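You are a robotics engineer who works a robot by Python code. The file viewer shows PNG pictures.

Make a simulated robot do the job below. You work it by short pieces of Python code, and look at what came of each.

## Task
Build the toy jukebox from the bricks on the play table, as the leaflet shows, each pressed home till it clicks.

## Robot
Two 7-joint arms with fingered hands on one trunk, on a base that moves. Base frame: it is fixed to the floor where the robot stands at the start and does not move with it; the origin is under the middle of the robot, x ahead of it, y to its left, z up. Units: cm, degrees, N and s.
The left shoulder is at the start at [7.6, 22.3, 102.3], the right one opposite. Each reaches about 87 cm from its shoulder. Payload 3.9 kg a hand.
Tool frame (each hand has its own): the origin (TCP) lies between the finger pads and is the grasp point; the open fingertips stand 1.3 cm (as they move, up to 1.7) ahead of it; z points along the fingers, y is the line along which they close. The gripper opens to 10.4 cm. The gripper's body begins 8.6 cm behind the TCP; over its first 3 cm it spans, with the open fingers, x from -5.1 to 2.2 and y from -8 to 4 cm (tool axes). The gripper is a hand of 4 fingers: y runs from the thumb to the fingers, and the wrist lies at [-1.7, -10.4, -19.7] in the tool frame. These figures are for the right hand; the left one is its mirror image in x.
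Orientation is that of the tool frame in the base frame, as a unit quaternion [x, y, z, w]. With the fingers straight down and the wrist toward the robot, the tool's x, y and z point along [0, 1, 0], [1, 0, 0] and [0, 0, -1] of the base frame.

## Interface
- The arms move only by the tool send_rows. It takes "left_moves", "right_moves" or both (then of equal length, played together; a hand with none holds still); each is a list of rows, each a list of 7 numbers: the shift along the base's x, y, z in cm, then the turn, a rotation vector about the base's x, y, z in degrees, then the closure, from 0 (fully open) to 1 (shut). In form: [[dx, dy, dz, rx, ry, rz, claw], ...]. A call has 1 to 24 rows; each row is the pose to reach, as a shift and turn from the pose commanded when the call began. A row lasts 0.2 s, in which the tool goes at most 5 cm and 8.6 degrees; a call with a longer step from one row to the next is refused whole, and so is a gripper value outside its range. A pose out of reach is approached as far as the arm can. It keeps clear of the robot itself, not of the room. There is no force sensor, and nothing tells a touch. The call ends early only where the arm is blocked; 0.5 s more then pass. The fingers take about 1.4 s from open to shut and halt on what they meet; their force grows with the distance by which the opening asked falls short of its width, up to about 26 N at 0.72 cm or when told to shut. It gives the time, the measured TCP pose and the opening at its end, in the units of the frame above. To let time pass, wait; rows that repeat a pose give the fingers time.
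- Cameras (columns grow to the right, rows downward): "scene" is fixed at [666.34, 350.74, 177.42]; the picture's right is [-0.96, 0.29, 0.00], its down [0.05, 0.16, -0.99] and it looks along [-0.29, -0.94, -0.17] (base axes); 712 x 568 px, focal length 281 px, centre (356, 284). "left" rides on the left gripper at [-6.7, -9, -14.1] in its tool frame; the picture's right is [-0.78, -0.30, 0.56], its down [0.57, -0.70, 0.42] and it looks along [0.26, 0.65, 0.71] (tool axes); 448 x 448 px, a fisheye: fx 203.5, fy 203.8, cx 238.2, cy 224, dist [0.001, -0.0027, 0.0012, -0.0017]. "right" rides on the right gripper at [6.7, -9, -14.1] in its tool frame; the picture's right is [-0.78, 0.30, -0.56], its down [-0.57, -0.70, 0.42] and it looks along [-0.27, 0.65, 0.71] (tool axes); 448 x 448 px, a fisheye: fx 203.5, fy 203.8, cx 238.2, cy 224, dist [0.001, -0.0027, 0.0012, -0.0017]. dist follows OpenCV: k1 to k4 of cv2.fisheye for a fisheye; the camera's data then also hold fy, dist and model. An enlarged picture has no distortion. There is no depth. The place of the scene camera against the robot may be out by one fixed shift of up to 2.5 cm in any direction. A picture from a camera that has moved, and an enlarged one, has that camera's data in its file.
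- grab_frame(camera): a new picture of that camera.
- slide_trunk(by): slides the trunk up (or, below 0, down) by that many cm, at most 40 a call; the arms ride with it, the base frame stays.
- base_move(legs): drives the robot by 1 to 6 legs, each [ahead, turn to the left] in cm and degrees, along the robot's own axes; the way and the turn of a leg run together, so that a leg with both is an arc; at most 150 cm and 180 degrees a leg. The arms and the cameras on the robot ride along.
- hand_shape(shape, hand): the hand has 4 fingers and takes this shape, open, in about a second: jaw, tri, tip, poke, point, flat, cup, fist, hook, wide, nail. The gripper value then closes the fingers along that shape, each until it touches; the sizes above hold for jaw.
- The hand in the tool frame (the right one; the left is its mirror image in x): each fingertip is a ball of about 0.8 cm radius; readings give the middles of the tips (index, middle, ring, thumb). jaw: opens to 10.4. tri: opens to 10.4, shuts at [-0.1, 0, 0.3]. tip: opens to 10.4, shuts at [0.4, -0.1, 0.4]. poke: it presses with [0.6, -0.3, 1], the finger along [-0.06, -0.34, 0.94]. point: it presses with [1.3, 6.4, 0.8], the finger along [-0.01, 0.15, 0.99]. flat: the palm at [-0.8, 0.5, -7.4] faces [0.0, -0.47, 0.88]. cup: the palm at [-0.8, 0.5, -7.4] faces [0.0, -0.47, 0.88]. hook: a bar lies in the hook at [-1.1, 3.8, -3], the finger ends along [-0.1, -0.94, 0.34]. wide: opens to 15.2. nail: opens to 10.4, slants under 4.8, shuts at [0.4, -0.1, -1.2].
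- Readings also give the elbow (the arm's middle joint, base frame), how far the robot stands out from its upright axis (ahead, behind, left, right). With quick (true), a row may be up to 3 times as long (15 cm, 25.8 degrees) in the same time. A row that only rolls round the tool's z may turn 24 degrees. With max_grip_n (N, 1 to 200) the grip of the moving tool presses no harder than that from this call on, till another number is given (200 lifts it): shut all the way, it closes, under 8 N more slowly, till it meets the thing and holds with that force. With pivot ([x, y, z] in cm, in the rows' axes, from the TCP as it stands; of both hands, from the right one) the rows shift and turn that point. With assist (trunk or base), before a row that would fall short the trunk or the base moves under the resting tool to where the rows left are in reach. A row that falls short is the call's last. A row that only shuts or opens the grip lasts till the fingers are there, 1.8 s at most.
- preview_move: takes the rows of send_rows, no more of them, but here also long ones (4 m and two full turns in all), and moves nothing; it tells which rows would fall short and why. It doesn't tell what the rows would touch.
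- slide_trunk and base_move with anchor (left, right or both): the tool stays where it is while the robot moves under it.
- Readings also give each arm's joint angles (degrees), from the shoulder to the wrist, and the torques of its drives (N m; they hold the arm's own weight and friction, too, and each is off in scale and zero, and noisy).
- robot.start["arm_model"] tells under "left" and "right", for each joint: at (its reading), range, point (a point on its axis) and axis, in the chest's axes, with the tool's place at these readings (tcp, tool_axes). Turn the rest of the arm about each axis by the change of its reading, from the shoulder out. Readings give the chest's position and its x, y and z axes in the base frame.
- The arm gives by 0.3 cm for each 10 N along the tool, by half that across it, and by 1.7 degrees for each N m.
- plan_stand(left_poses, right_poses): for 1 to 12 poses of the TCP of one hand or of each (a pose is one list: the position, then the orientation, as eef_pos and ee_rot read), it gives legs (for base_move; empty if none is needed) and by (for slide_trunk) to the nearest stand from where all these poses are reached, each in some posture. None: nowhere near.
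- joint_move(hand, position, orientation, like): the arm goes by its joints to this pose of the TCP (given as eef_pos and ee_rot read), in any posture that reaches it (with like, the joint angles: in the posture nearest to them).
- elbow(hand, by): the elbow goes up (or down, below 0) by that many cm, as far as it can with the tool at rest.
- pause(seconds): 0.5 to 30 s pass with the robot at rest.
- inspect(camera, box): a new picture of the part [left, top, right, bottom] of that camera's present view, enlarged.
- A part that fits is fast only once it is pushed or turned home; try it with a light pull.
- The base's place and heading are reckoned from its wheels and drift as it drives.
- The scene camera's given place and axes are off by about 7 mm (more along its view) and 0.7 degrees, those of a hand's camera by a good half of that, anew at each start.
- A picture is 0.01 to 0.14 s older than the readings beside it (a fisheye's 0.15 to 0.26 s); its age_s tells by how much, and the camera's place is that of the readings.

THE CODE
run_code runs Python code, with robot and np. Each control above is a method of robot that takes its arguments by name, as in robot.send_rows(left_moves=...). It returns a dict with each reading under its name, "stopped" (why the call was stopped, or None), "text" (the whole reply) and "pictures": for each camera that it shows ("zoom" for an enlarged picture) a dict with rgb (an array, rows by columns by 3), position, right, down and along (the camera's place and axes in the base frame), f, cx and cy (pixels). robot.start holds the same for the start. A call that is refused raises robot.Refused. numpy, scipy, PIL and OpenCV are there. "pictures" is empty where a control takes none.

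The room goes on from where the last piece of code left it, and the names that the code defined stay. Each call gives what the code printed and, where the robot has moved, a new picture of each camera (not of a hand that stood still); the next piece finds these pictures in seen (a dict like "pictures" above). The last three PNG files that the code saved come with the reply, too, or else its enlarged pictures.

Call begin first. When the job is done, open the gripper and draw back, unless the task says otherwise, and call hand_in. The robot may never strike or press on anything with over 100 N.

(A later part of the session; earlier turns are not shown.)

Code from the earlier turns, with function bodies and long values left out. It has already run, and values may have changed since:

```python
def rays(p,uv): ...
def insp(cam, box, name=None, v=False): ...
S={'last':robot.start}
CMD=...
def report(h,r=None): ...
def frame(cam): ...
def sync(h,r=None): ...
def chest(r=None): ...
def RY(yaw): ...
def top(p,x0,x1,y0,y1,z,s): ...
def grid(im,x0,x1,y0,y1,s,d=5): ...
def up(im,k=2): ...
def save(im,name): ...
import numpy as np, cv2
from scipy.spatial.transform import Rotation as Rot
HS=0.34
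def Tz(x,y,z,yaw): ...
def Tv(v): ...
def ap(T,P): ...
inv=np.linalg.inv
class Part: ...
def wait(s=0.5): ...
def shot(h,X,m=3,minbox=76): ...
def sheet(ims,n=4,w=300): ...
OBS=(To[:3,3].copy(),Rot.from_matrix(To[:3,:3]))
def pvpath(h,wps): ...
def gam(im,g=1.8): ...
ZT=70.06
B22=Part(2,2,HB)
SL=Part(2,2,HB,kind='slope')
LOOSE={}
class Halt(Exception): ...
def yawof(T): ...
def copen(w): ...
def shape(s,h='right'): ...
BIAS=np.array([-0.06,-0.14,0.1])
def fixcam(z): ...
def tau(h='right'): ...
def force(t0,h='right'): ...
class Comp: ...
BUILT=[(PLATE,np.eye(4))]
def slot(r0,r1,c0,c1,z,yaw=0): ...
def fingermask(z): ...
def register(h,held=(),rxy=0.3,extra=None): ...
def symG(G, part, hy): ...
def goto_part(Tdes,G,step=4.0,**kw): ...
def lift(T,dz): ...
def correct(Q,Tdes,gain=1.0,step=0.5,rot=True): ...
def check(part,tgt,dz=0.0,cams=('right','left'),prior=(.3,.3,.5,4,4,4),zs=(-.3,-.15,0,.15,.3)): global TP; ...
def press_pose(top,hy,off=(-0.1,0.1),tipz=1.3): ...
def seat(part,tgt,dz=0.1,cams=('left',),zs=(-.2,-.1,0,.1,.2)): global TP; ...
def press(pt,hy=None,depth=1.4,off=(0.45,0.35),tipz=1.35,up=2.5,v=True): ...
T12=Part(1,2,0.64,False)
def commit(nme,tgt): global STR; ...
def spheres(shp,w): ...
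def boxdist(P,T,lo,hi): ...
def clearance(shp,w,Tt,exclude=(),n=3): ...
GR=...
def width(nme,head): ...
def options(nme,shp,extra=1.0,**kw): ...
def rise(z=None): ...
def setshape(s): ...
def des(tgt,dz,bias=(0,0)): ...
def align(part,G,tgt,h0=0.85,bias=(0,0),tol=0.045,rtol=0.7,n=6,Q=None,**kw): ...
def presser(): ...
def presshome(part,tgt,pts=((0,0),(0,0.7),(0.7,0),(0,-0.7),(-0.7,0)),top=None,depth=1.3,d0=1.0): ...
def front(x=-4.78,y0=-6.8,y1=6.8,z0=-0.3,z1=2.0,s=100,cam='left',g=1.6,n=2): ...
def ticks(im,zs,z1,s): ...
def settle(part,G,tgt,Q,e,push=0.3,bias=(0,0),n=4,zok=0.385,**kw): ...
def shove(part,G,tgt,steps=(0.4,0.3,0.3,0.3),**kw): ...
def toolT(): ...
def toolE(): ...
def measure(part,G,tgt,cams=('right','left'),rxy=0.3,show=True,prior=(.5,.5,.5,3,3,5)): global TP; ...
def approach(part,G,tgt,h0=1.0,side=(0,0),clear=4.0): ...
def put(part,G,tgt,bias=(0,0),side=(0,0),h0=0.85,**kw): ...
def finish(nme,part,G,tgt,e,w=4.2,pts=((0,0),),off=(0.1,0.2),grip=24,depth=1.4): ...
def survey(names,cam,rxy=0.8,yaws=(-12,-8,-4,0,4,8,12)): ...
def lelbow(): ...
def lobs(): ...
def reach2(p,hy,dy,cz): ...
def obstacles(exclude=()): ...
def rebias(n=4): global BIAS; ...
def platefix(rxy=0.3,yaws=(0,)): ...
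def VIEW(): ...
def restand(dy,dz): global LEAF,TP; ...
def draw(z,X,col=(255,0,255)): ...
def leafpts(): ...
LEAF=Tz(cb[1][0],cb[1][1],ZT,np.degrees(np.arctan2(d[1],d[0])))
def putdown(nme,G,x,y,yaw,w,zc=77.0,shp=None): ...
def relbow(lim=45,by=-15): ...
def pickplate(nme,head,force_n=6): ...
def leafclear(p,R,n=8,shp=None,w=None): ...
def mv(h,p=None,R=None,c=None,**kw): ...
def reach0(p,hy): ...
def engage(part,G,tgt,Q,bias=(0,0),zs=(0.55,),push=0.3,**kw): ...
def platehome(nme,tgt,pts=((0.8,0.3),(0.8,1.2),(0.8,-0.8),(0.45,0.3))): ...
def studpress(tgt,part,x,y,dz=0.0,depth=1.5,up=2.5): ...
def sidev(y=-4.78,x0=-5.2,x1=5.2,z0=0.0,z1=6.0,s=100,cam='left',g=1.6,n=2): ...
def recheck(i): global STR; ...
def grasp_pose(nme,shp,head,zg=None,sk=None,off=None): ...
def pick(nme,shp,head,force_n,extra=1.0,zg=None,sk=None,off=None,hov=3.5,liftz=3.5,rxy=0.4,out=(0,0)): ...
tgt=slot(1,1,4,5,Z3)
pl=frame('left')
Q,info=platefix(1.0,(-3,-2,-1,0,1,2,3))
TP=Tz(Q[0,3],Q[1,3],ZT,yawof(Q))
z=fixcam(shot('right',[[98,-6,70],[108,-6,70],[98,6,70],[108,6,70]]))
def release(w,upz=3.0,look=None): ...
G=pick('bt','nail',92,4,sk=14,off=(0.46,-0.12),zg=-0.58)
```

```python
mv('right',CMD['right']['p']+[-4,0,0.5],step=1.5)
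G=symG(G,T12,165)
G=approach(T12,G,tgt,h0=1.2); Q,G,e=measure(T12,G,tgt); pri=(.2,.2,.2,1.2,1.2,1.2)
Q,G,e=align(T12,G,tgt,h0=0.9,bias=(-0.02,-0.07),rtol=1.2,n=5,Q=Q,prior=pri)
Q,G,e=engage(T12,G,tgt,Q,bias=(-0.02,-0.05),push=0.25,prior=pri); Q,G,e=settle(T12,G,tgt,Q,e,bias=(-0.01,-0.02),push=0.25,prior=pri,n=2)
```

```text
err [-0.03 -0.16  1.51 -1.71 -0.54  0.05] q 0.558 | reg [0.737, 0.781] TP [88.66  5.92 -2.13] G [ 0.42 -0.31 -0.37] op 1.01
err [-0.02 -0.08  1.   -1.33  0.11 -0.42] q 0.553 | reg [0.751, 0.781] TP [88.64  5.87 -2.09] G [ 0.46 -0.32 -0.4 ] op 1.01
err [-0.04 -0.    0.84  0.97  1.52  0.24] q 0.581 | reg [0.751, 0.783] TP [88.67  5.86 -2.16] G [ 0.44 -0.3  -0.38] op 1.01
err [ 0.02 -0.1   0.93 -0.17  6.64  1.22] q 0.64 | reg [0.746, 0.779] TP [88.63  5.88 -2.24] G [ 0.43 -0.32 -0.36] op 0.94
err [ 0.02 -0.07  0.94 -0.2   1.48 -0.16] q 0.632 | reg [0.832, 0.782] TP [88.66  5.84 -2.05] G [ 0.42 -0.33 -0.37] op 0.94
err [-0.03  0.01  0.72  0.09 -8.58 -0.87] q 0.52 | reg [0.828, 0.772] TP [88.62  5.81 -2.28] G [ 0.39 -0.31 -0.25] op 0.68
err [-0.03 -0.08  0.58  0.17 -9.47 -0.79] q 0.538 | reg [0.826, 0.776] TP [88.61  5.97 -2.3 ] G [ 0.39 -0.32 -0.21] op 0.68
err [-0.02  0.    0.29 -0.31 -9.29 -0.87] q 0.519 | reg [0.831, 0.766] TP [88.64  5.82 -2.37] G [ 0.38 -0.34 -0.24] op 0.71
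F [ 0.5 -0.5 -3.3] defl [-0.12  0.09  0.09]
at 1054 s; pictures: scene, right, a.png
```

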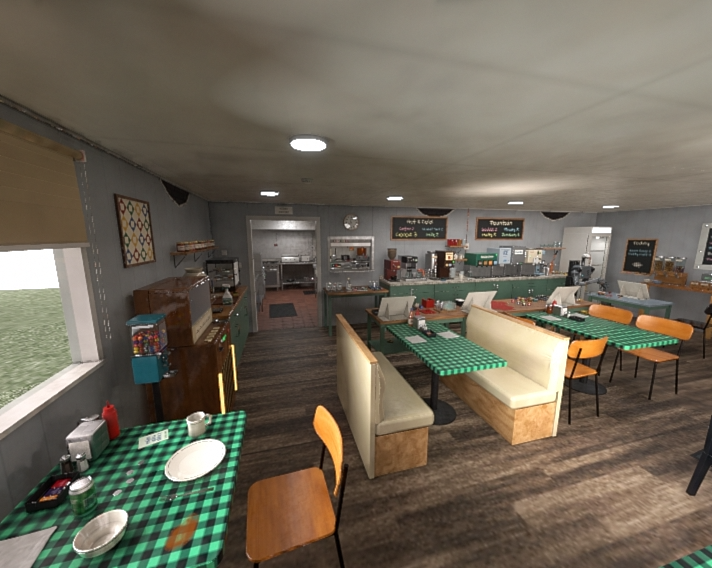

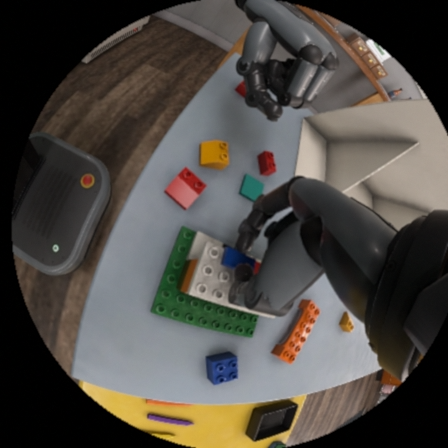

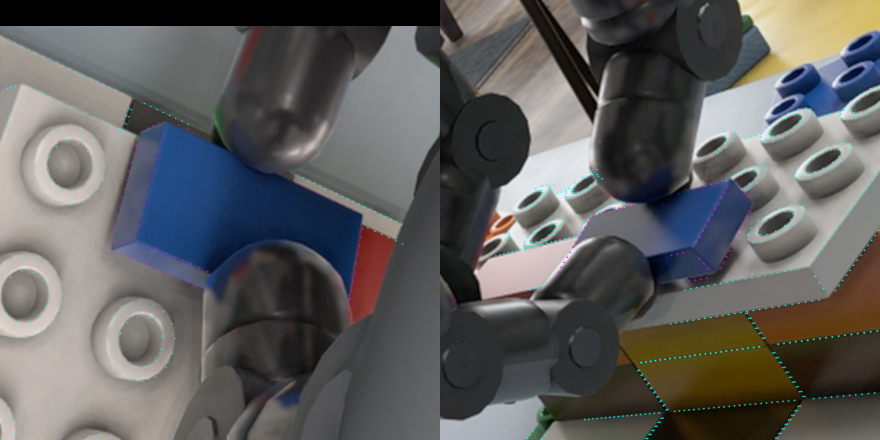

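```python
pri=(.2,.2,.2,4,4,2)
Qd=Q@Tv([0,0,0,0,7,0]); correct(Q,Qd,step=0.1); Q,G,e=measure(T12,G,tgt,prior=pri); ims=list(S['ims'])
def look():
    global ims
    Q,e=check(T12,tgt,0.3,prior=(.2,.2,.3,6,8,3)); ims+=S['ims']; save(sheet(ims,2,440),'a.png')
    if np.abs(e[:2]).max()>0.12 or e[2]>0.45: raise Halt('tile moved')
release(2.5,upz=1.5,look=look); wait(); look()
```

```text
err [-0.02  0.01  0.28 -0.02 -3.27 -0.75] q 0.622 | reg [0.739, 0.771] TP [88.7   5.83 -2.38] G [ 0.35 -0.34 -0.24] op 0.71
 opened 2.64
check [-0.01 -0.    0.28 -0.42 -1.63 -0.26] q 0.641 | reg [0.773, 0.753] TP [88.67  5.86 -2.42]
check [-0.02 -0.    0.28 -0.76 -1.75 -0.49] q 0.609 | reg [0.771, 0.774] TP [88.67  5.88 -2.43]
at 1058 s; pictures: scene, right, a.png
```

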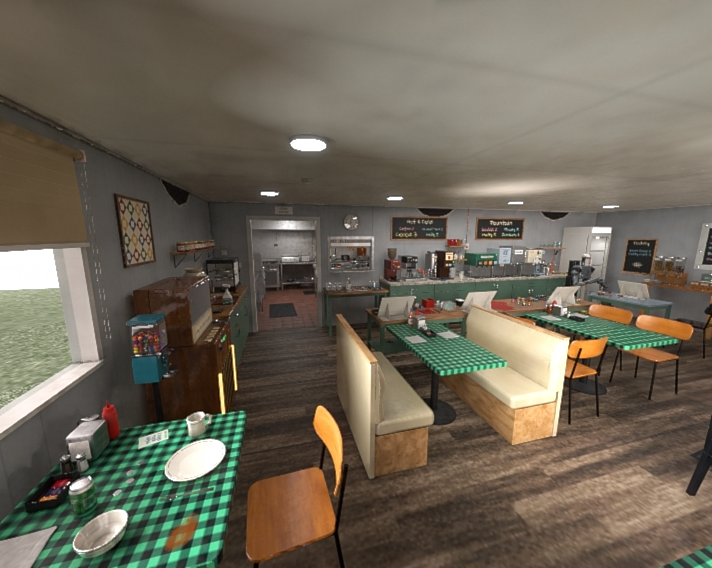

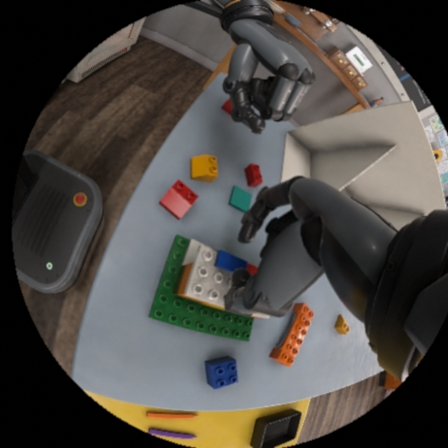

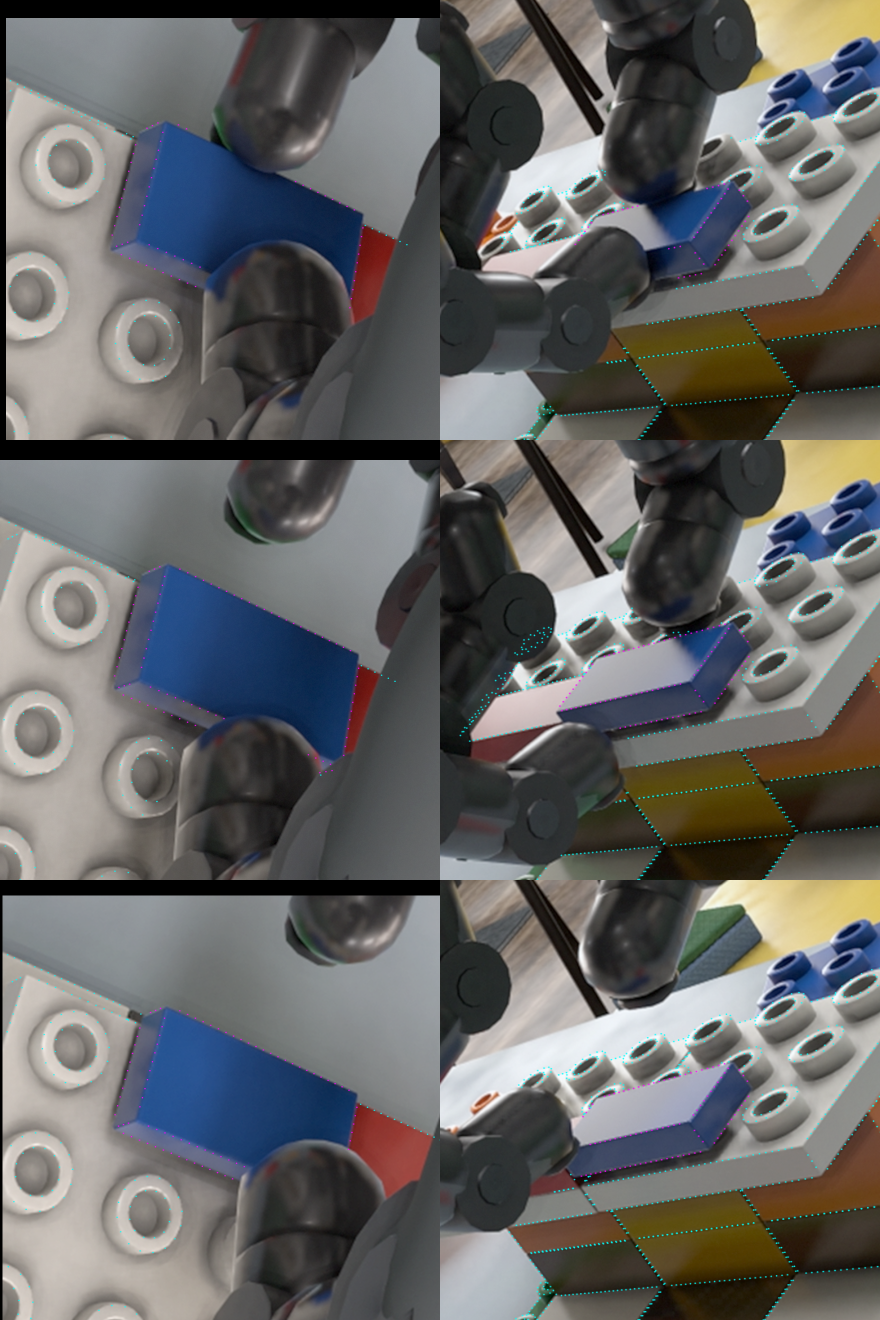

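```python
mv('right',CMD['right']['p']+[0,0,4],RY(177),step=1); presser(); print(S['last']['right_fingertips'])
Q,e=check(T12,tgt,0.25)
assert np.abs(e[:2]).max()<0.1 and e[2]<0.4 and S['last']['right_fingertips'][0][1]<0.7
studpress(tgt,T12,0.05,0,dz=0.1,depth=0.85); wait(); Q,e=check(T12,tgt,0.05,zs=(-.1,0,.1,.2))
for k in range(3):
    assert np.abs(e[:2]).max()<0.1
    y=float(np.clip(e[3]*0.3,-.55,.55)); studpress(tgt,T12,0.05,y,depth=0.9,up=3.5); wait(); Q,e=check(T12,tgt,0.03,zs=(-.1,0,.1))
    if e[2]<0.035 and abs(e[3])<0.5: break
save(sheet(S['ims'],2,440),'a.png')
im=front(x=-3.18,z0=3.8,z1=6.3,s=100,n=3); save(ticks(im,[4.46,5.1,5.74],6.3,100),'b.png')
```

```text
[[0.69, 0.42, 0.42], [-1.02, 0.06, 0.22], [-3.05, -0.73, -5.81], [0.01, -0.38, 0.25]]
check [-0.04 -0.02  0.3  -0.5  -1.89 -0.09] q 0.607 | reg [0.727, 0.763] TP [88.64  5.87 -2.09]
  press defl [-0.09 -0.05  0.47] F [ -2.    0.1 -12.5]
check [-0.03 -0.02  0.02 -0.36 -0.51  0.32] q 0.664 | reg [0.75, 0.759] TP [88.77  5.91 -2.17]
  press defl [-0.25 -0.1   0.76] F [ -3.6   2.6 -16.2]
check [ 0.   -0.01 -0.   -0.35 -0.67  0.27] q 0.685 | reg [0.758, 0.757] TP [88.77  5.83 -2.22]
at 1076 s; pictures: scene, right, a.png, b.png
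```

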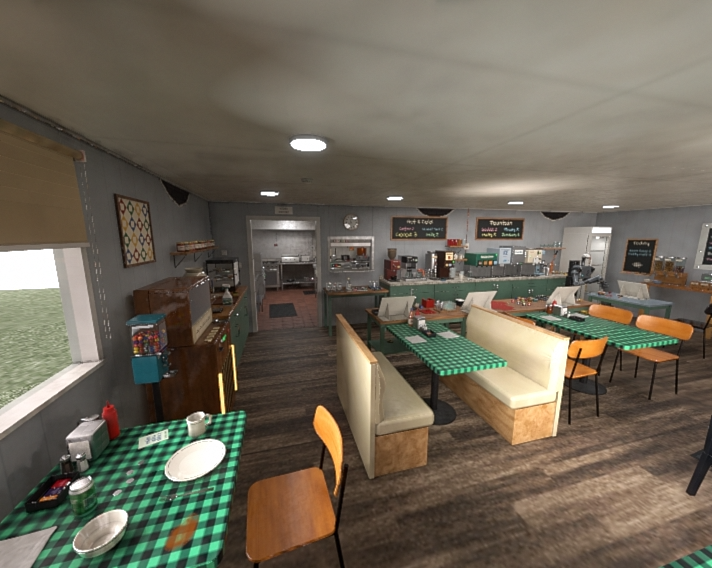

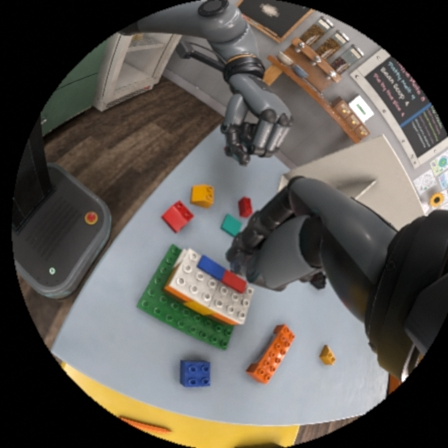

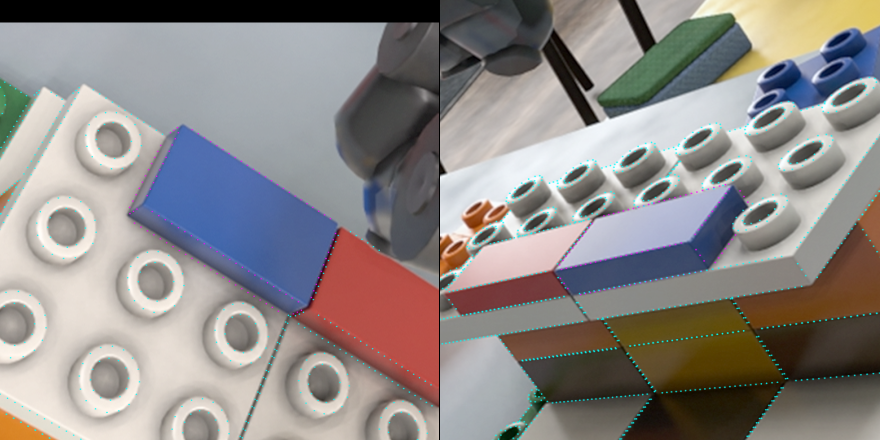

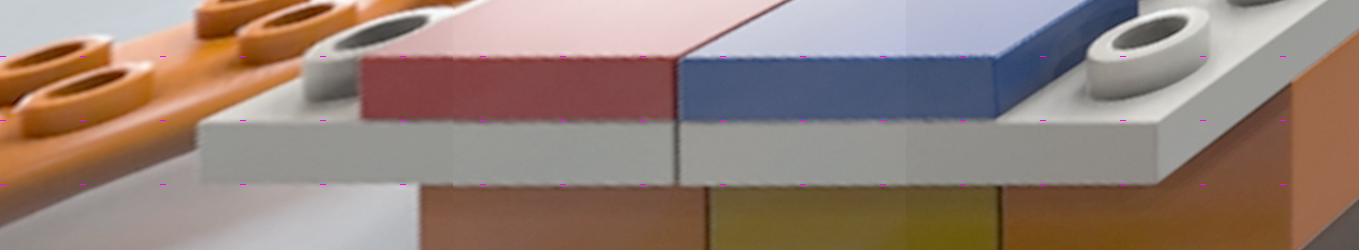

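```python
commit('bt',tgt)
rise(); mv('right',[84,22,82],RY(135)); wait(); survey(['r2','k','s2','arch'],'right',rxy=0.4,yaws=(-3,0,3))
z=fixcam(shot('right',ap(LEAF,[[19,0,0],[19,25,0],[10,8,20]])))
t=np.linspace(0,1,30)[:,None]
save(draw(z,np.vstack([ap(LEAF,t*[19.2,0,0]),ap(LEAF,[19.2,0,0]+t*[0,41,0]),ap(LEAF,[18,8.2,0]+t*[-7.2,0,20])])),'b.png')
options('r1','tip',extra=1.0,zg=1.8); options('r2','tip',extra=0.6,zg=1.8)
for hd in(85,175):
    Tt,hy,_=grasp_pose('k','tri',hd,zg=1.85); print(hd,[clearance('tri',4.1,lift(Tt,d),['k','r2'],2) for d in(0,3)])
```

```text
r2 [73.17 23.88  7.43] {'n': 203, 'med': 0.39, 'inl': 0.83, 'q': 0.625}
k [74.5  29.3  -4.85] {'n': 297, 'med': 0.48, 'inl': 0.85, 'q': 0.579}
s2 [  89.71   35.69 -117.27] {'n': 215, 'med': 0.41, 'inl': 0.87, 'q': 0.551}
arch [92.11 19.86 65.7 ] {'n': 537, 'med': 0.28, 'inl': 0.96, 'q': 0.73}
r1 head 25 w 3.2 [('teal', 0.23), ('leaf', 0.29), ('s1s', 3.91)] [  67.  -10.  -81.   59.   50. -112.  156.] 0.0
r1 head 115 w 1.6 [('teal', 1.61), ('s1', 3.16), ('s1s', 3.29)] [ 20.  -2. -53.  91. -11. -77.  46.] 0.0
r1 head 205 w 3.2 [('teal', 0.33), ('leafbase', 5.26), ('s1', 6.04)] [ 39.   2. -40.  78.  58. -81. -53.] 0.0
r1 head 295 w 1.6 [('leaf', -2.36), ('teal', 1.56), ('leafrib', 2.06)] [  78.  -18.  -67.   21.   90. -105. -142.] 2.0
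r2 head 7 w 1.6 [('leaf', -4.5), ('leafrib', -2.57), ('leafbase', 0.83)] [  84.  -17. -107.   21.   89.  -90.  148.] 6.4
r2 head 97 w 3.2 [('k', -0.13), ('ks', -0.12), ('leafbase', 2.06)] [ 47.  -7. -44.  53.  -3. -68.  60.] 0.0
r2 head 187 w 1.6 [('leafbase', 0.7), ('leafrib', 0.94), ('k', 2.56)] [ 73.  -3. -50.  21.  90. -60. -66.] 0.9
r2 head 277 w 3.2 [('k', 0.15), ('ks', 0.25), ('leafrib', 1.16)] [  79.   -7.  -62.   21.   91.  -95. -137.] 10.7
85 [[('leafrib', 1.17), ('leafbase', 2.75)], [('leaf', 2.03), ('leafrib', 2.19)]]
175 [[('leafbase', 0.9), ('leafrib', 5.58)], [('leafbase', 3.49), ('leafrib', 5.96)]]
at 1079 s; pictures: scene, right, a.png, b.png
```

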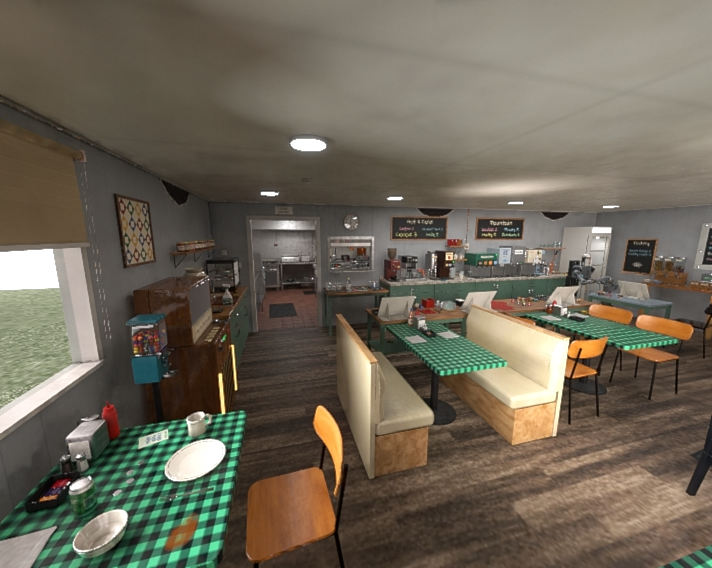

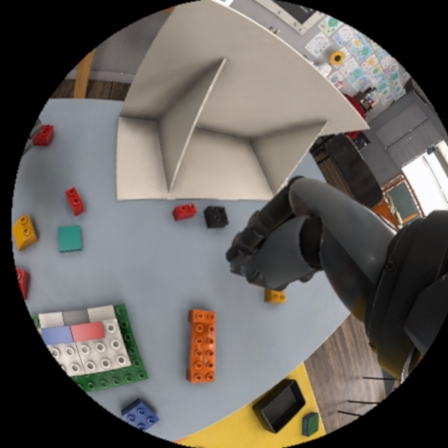

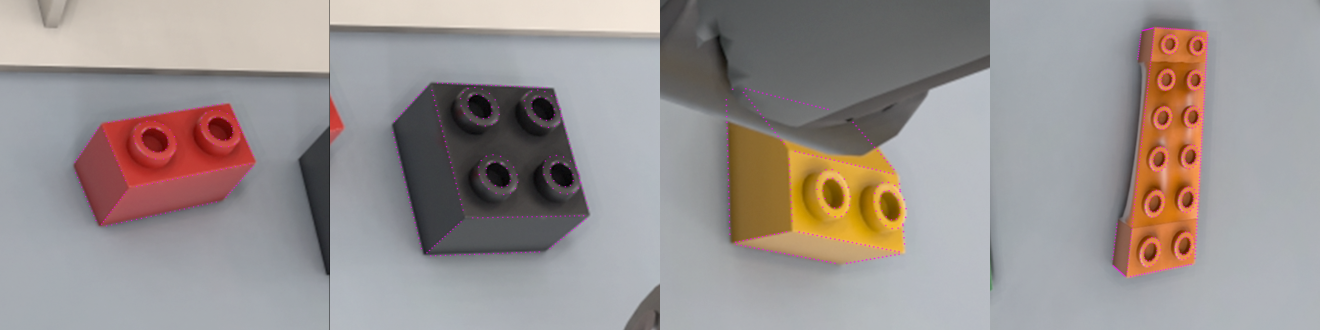

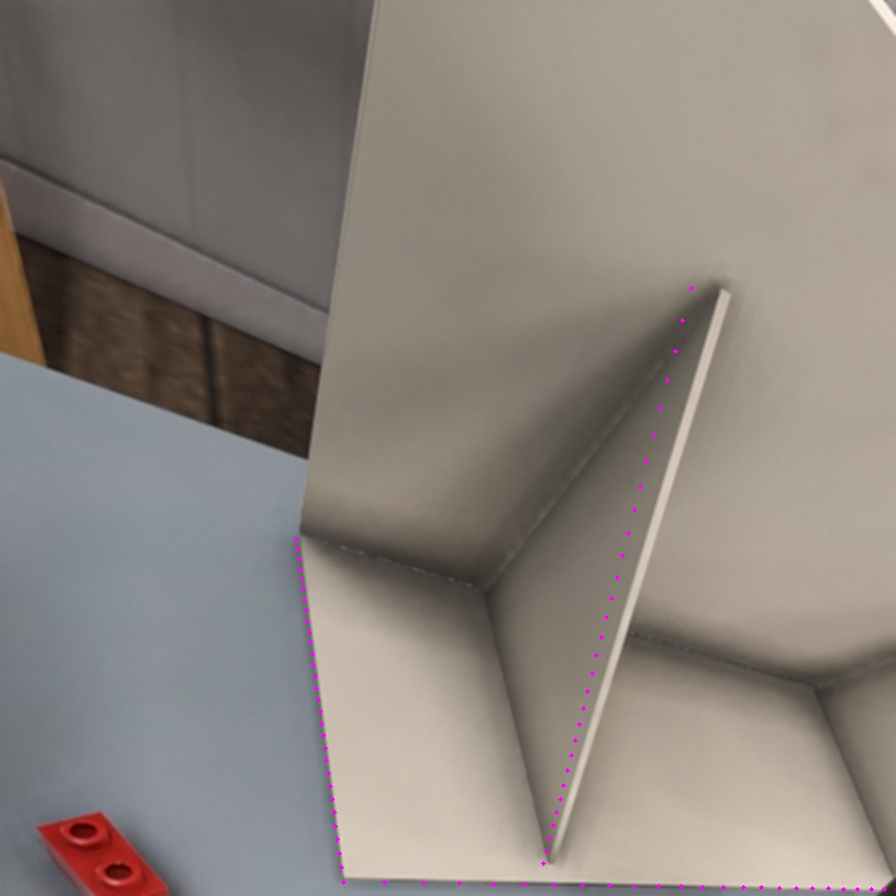

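```python
d=rays(z,[[725/2,290/2],[552/2,858/2]]); Li=inv(LEAF); o=ap(Li,z['position']); dl=d@Li[:3,:3].T
p0=o+dl[1]*(0.3-o[2])/dl[1][2]; p1=o+dl[0]*(p0[1]-o[1])/dl[0][1]; print(p0,p1)
RIB=(p0,p1)
def obstacles(exclude=()):
    ob=[]
    for k,(pt,T) in list(LOOSE.items())+[('B%d'%i,(pt,TP@T)) for i,(pt,T) in enumerate(BUILT)]:
        if k in exclude: continue
        ob.append((k,T,[-pt.a,-pt.b,0],[pt.a,pt.b,pt.h]))
        if pt.studs:
            s=np.array(pt.studs); ob.append((k+'s',T,np.r_[s.min(0)-.46,0],np.r_[s.max(0)+.46,pt.h+HS]))
    L=LEAF
    ob.append(('leafbase',L,[0,0,0],[19.2,41,.35]))
    ob.append(('leaf',L@Tv([0,0,0,0,29,0]),[-.6,0,0],[.3,41,30.8]))
    for y in(RIB[0][1],32.8):
        for u in np.linspace(0.05,1,12): q=RIB[0]+(RIB[1]-RIB[0])*u; ob.append(('leafrib',L,[0,y-.2,0],[q[0]+0.3,y+.2,q[2]]))
    return ob
lelbow(); mv('left',[28,2,82],OBS[1]); lelbow()
S['last']=robot.slide_trunk(by=-10,anchor='right'); sync('left'); report('right'); relbow(); print(S['last']['right_joint angles'],S['last']['right_elbow'])
for lean in(-15,15):
    S['lean']=lean; Tt,hy,_=grasp_pose('k','tri',175,zg=1.6); print(lean,Tt[:3,2].round(2),clearance('tri',4.2,Tt,['k']))
    pvpath('right',[(Tt[:3,3]+[0,0,6],Rot.from_matrix(Tt[:3,:3])),(Tt[:3,3],Rot.from_matrix(Tt[:3,:3]))])
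S['lean']=0
```

```text
[17.857  8.55   0.3  ] [11.963  8.55  20.741]
right t 1085.7 pos [83.93 22.18 81.94] err [-0.07  0.18 -0.06] rot err [ 0.24 -0.27 -0.08] open 0.0 stopped None
[48.2, 14.1, -23.4, 91.7, 39.5, -87.7, -0.5] [107.16, -10.54, 84.0]
-15 [ 0.02  0.26 -0.97] [('leafbase', 0.39), ('r2', 2.34), ('r2s', 2.71)]
['every row is in reach']
15 [-0.02 -0.26 -0.97] [('leafbase', 0.48), ('r2', 2.58), ('r2s', 2.93)]
['right hand would fall short: row 1, 2 (row 1: the arm is stretched; short by 4.1 cm and 14.0 degrees; no clear posture reaches the last pose from here; it does with the base 20.0 cm ahead and 0.0 to the left; with assist the robot looks for a place from which the rows are in reach)']
at 1086 s; pictures: scene, left
```

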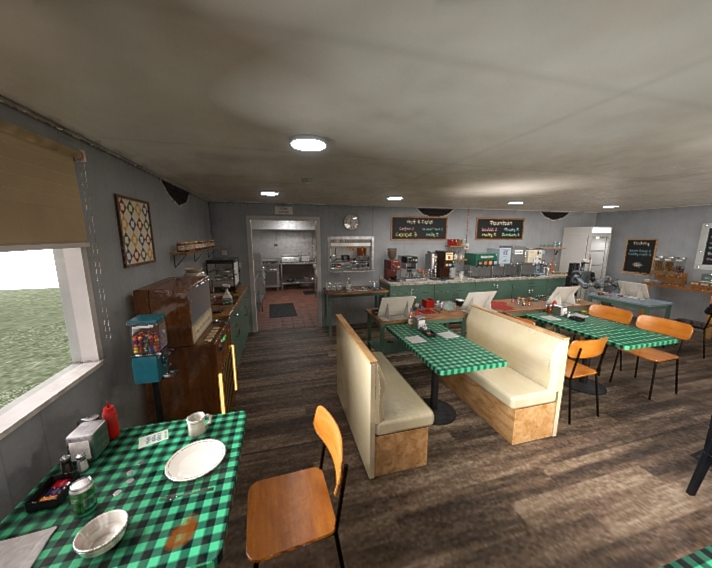

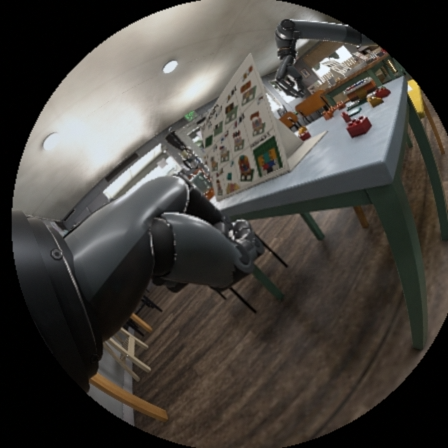

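```python
S['lean']=-15; SAFE=78
try:
    G=pick('k','tri',175,10,extra=1.1,zg=1.65); im0=list(S['ims'])
    G=symG(G,B22,175); putdown('k',G,82,19.5,-25,4.2,zc=76.5); im0=list(S['ims']); print(S['last']['right_elbow'])
    Tt,hy,_=grasp_pose('r2','tri',187,zg=1.65); print(clearance('tri',2.6,Tt,['r2']))
    pvpath('right',[(Tt[:3,3]+[0,0,6],Rot.from_matrix(Tt[:3,:3])),(Tt[:3,3],Rot.from_matrix(Tt[:3,:3]))])
finally: S['lean']=0; SAFE=82
options('r2','tip',extra=1.0,zg=1.8)
```

```text
clear [('leafbase', 0.39), ('r2', 2.34), ('r2s', 2.71)]
k [74.53 29.21 -4.86] {'n': 278, 'med': 0.41, 'inl': 0.79, 'q': 0.621} [67.6, 7.2, -36.6, 52.0, 63.6, -65.6, -51.2] 4.35
 low fix [ 0.08  0.23 -0.03] 0.588
 shut 2.66
 held 2.66 G [ 0.13 -0.01  1.64] tilt [ 1.2 -0.1] yaw -4.2 {'n': 171, 'med': 0.08, 'inl': 0.91, 'q': 0.705}
putdown clear [('arch', 2.59), ('archs', 3.02), ('r2', 3.65)] hand yaw 154
k now [ 81.84  19.49 -24.84] 0.636
[112.05, -12.57, 83.24]
[('leafbase', 0.33), ('leafrib', 0.81), ('k', 4.34)]
['every row is in reach']
r2 head 7 w 1.6 [('leaf', -4.5), ('leafrib', -3.71), ('leafbase', 0.56)] [  93.  -16. -100.   21.   89. -100.  144.] 4.6
r2 head 97 w 3.2 [('leafbase', 1.88), ('leaf', 3.11), ('leafrib', 3.73)] [ 54.   0. -46.  67.   8. -81.  60.] 0.0
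r2 head 187 w 1.6 [('leafbase', 0.44), ('leafrib', 0.83), ('k', 4.79)] [ 70.   2. -33.  42.  70. -74. -52.] 0.0
r2 head 277 w 3.2 [('leafrib', 1.15), ('leafbase', 1.9), ('leaf', 2.5)] [  87.   -5.  -55.   21.   91. -104. -135.] 9.2
at 1103 s; pictures: scene, right, a.png, b.png
```

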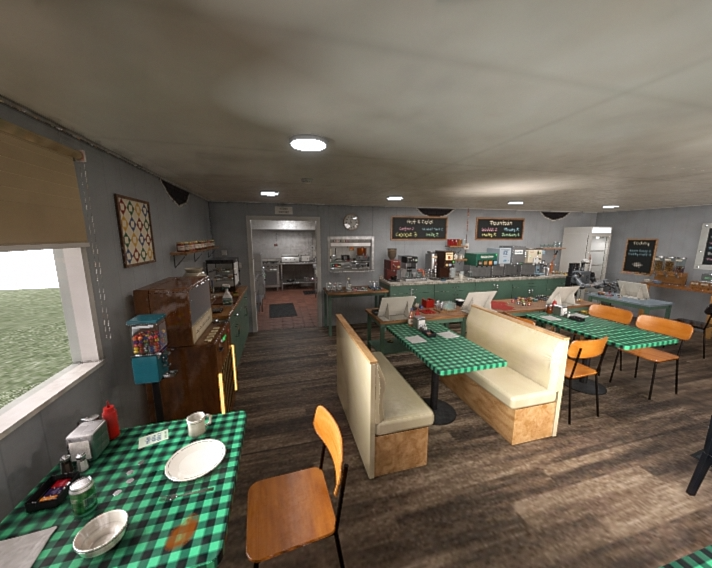

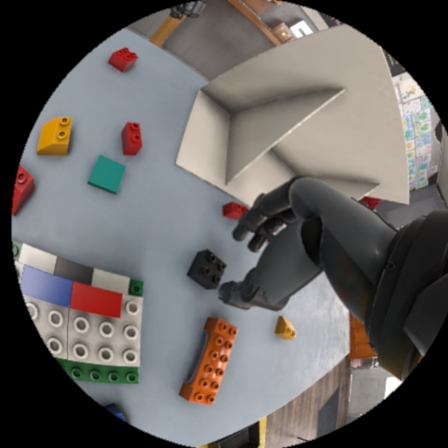

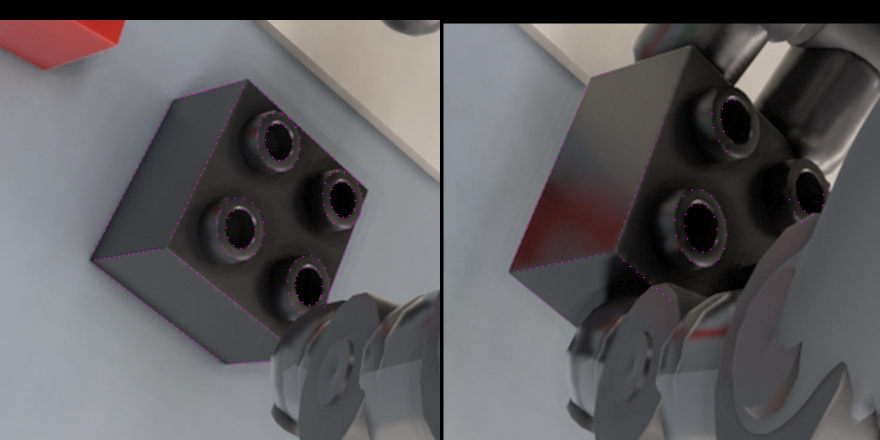

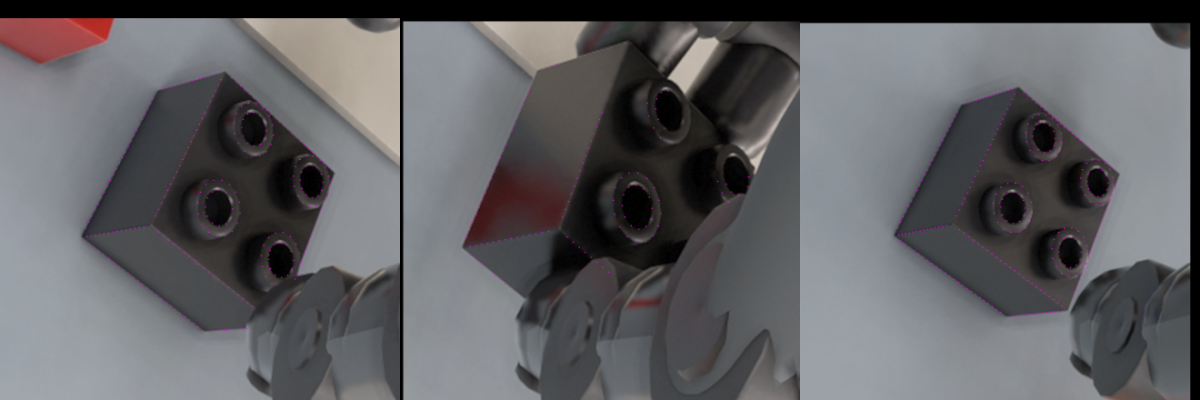

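```python
import inspect as _i
ok=0
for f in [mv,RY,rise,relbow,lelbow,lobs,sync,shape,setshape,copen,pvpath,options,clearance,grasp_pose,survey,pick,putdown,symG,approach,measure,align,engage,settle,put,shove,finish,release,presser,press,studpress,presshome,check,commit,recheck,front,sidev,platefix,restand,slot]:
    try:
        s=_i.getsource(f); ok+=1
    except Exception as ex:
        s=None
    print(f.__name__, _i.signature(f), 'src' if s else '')
print({k:(np.round(v[1:],1) if False else str(v)[:160]) for k,v in LOOSE.items()}); print(np.round(TP,2)); print(list(S.keys()))
```

```text
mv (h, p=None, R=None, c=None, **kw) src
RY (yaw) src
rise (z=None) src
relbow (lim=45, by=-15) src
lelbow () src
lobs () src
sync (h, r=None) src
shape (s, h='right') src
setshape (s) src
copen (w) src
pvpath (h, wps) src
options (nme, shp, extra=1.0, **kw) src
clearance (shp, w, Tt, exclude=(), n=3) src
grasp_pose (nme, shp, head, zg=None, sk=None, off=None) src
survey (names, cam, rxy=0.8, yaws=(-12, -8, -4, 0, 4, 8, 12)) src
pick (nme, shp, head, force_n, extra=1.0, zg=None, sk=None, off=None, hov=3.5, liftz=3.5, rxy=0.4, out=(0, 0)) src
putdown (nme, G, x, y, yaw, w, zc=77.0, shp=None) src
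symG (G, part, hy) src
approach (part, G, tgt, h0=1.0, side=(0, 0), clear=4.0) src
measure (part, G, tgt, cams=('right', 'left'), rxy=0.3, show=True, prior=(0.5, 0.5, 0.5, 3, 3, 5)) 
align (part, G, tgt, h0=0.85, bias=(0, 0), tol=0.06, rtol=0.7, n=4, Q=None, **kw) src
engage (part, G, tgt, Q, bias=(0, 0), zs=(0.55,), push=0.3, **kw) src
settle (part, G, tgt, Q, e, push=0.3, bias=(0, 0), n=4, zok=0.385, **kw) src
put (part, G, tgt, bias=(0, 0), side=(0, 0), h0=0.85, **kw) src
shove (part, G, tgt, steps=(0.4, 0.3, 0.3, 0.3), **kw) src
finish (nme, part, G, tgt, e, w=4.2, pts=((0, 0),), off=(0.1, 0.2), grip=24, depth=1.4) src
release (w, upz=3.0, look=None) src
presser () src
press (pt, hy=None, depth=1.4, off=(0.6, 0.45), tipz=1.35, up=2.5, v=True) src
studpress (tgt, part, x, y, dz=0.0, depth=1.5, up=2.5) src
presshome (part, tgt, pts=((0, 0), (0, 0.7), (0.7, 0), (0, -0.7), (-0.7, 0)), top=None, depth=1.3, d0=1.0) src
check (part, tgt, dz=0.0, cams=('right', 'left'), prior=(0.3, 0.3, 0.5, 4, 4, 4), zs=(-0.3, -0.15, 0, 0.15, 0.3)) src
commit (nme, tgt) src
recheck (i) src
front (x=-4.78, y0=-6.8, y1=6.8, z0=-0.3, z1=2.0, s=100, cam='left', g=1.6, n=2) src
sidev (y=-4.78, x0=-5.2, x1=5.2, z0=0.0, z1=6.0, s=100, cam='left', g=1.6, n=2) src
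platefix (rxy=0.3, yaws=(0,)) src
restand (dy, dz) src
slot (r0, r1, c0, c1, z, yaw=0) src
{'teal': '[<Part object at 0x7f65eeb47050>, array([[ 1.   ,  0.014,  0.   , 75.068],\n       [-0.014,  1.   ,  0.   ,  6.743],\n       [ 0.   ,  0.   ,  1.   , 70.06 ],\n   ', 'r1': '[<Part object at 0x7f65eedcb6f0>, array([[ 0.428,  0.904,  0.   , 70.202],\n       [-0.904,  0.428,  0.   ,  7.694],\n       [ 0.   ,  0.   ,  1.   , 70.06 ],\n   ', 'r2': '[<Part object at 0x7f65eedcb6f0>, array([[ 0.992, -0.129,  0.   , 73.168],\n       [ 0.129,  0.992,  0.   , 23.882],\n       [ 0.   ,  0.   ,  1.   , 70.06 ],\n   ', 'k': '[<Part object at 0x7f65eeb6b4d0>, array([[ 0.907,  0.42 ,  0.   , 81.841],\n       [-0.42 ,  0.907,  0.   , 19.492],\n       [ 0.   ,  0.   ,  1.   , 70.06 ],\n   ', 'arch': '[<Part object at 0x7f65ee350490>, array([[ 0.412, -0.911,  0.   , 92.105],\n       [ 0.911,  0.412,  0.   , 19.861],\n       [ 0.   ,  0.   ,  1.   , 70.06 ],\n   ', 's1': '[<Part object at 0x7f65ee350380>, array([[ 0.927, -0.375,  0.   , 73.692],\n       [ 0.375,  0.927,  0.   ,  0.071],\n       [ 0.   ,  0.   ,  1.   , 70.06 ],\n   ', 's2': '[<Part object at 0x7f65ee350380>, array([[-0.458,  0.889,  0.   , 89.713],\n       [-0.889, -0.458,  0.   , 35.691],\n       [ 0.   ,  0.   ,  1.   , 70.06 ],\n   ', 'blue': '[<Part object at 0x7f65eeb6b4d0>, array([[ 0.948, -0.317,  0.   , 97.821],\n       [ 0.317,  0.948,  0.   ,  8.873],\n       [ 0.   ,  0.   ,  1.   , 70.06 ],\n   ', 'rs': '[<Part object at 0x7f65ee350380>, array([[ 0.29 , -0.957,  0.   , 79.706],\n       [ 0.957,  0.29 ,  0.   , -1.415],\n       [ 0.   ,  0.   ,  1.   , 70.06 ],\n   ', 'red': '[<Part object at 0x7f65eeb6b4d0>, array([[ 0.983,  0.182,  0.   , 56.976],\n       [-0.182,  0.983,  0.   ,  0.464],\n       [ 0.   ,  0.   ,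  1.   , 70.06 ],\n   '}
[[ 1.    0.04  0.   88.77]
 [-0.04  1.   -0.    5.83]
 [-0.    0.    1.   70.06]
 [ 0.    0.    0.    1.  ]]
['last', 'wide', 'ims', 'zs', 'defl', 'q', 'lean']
at 1103 s; pictures: none, as the robot has not moved
```

```python
S['lean']=0
print(CMD['right']['p'],CMD['left']['p'],chest()[0],S['last']['right_joint angles'],S['last']['right_shape'])
print(GR)
for n in ['r2','r1']:
    for s in ['tri','tip']: options(n,s)
options('s2','tri'); options('s1','tri'); options('arch','tri'); options('red','tri'); options('k','tri')
r=robot.grab_frame(camera='right')
from PIL import Image
Image.fromarray(r['pictures']['right']['rgb']).save('a.png')
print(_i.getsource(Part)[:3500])
```

```text
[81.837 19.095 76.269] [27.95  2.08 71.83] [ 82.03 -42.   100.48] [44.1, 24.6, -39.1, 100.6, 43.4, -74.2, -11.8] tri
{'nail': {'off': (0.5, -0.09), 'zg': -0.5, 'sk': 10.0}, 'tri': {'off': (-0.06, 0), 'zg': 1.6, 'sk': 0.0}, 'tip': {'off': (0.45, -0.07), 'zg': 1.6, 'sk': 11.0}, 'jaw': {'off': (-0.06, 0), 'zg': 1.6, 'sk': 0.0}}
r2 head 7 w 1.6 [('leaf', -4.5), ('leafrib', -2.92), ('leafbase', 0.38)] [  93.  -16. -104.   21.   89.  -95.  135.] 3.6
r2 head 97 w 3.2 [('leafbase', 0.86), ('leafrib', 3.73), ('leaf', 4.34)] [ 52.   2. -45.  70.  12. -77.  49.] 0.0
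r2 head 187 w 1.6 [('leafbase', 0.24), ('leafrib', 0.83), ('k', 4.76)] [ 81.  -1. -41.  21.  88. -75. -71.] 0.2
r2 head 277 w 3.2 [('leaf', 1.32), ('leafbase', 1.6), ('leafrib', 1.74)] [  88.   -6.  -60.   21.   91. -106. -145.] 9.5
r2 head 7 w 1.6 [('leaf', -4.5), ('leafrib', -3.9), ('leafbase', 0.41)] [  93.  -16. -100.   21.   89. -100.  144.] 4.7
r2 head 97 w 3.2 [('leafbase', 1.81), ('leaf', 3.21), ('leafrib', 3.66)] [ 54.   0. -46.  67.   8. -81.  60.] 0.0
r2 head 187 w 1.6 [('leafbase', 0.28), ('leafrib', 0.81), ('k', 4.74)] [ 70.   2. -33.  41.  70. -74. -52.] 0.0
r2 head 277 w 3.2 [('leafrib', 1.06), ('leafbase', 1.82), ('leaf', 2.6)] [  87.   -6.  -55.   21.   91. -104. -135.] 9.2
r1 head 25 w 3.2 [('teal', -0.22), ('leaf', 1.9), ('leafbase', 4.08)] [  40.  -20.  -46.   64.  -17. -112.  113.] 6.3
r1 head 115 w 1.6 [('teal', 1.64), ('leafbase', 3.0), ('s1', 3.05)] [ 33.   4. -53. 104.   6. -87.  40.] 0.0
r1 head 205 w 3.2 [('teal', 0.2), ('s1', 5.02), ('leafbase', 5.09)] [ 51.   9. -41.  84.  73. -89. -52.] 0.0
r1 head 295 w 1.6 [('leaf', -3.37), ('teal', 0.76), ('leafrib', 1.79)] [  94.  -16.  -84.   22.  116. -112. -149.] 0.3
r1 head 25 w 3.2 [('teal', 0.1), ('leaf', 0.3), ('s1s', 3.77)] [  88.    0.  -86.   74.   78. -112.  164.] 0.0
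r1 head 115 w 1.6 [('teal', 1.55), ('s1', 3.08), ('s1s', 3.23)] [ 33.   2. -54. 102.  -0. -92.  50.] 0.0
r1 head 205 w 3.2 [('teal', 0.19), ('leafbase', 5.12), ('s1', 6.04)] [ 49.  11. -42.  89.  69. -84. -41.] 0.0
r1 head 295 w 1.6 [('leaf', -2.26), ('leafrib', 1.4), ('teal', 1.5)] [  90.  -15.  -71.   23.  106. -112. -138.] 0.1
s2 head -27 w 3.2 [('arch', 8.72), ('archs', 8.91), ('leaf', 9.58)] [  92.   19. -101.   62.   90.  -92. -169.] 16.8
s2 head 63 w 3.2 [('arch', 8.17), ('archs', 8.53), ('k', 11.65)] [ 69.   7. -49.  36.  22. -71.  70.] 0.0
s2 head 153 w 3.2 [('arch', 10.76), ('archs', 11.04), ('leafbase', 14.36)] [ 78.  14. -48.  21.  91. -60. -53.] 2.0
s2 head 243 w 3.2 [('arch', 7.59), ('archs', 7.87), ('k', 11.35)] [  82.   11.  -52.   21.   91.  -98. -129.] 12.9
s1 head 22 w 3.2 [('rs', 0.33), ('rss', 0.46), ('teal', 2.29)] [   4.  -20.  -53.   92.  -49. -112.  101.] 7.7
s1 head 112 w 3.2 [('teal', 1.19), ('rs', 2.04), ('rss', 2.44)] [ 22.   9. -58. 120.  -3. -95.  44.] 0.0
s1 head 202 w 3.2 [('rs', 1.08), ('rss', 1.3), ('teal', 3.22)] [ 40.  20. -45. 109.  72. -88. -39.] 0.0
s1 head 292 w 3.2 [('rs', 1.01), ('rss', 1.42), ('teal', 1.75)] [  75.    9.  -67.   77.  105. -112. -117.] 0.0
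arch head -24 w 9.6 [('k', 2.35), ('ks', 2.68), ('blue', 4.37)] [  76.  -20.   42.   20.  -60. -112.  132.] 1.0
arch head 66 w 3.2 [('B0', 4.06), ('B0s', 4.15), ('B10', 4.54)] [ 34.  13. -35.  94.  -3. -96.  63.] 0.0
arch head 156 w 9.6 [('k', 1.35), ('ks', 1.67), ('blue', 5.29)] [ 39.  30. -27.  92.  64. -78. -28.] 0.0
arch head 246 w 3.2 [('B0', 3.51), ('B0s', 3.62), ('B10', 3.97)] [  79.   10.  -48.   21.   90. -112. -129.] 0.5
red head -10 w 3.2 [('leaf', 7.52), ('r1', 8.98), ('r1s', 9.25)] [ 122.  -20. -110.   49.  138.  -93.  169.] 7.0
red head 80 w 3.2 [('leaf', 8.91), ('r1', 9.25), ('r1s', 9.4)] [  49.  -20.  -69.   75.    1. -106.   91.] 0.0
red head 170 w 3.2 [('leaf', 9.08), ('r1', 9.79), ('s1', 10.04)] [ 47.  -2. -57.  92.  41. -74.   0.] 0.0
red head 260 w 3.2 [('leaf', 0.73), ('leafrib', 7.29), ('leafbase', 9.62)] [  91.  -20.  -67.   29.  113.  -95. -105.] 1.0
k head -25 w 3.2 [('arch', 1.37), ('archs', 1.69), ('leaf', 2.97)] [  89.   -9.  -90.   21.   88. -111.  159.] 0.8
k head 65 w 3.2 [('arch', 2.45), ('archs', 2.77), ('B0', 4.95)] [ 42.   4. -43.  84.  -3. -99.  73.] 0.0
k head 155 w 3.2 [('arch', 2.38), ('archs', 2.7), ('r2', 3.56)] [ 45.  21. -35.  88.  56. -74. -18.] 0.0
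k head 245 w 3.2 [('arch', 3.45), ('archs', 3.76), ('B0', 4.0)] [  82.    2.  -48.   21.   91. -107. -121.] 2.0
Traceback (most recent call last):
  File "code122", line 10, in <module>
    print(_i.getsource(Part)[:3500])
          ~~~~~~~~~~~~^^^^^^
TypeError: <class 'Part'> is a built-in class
at 1103 s; pictures: a.png
```

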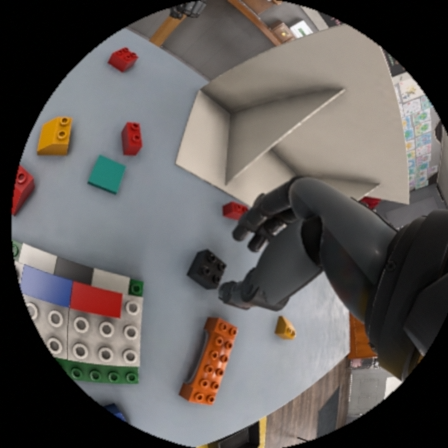

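```python
print(S['last']['right_fingertips'],S['last']['right_opening'])
print(spheres('tri',3.2).round(2)[:12])
print({k:(v if np.size(v)<12 else np.shape(v)) for k,v in vars(SL).items() if not isinstance(v,(list,dict))})
z=robot.inspect(camera='right',box=[340,170,400,230]); Image.fromarray(z['pictures']['zoom']['rgb']).save('a.png')
```

```text
[[0.9, 2.91, 0.46], [-1.03, 2.92, 0.4], [-3.05, -0.71, -5.42], [-0.04, -3.07, 0.31]] 4.28
[[ 0.9   2.4   0.35  0.88]
 [ 0.9   2.63  0.01  0.88]
 [ 0.9   2.85 -0.33  0.88]
 [ 0.9   3.08 -0.66  0.88]
 [ 0.9   3.3  -1.    0.88]
 [ 0.9   3.3  -1.    0.88]
 [ 0.9   3.48 -1.55  0.88]
 [ 0.9   3.65 -2.1   0.89]
 [ 0.9   3.82 -2.65  0.9 ]
 [ 0.9   4.   -3.2   0.9 ]
 [ 0.9   4.   -3.2   0.9 ]
 [ 0.9   3.95 -4.4   0.92]]
{'nx': 2, 'ny': 2, 'h': 1.92, 'kind': 'slope', 'a': 1.58, 'b': 1.58, 'P': (306, 3), 'D': (306, 3), 'K': (306,)}
at 1103 s; pictures: a.png
```

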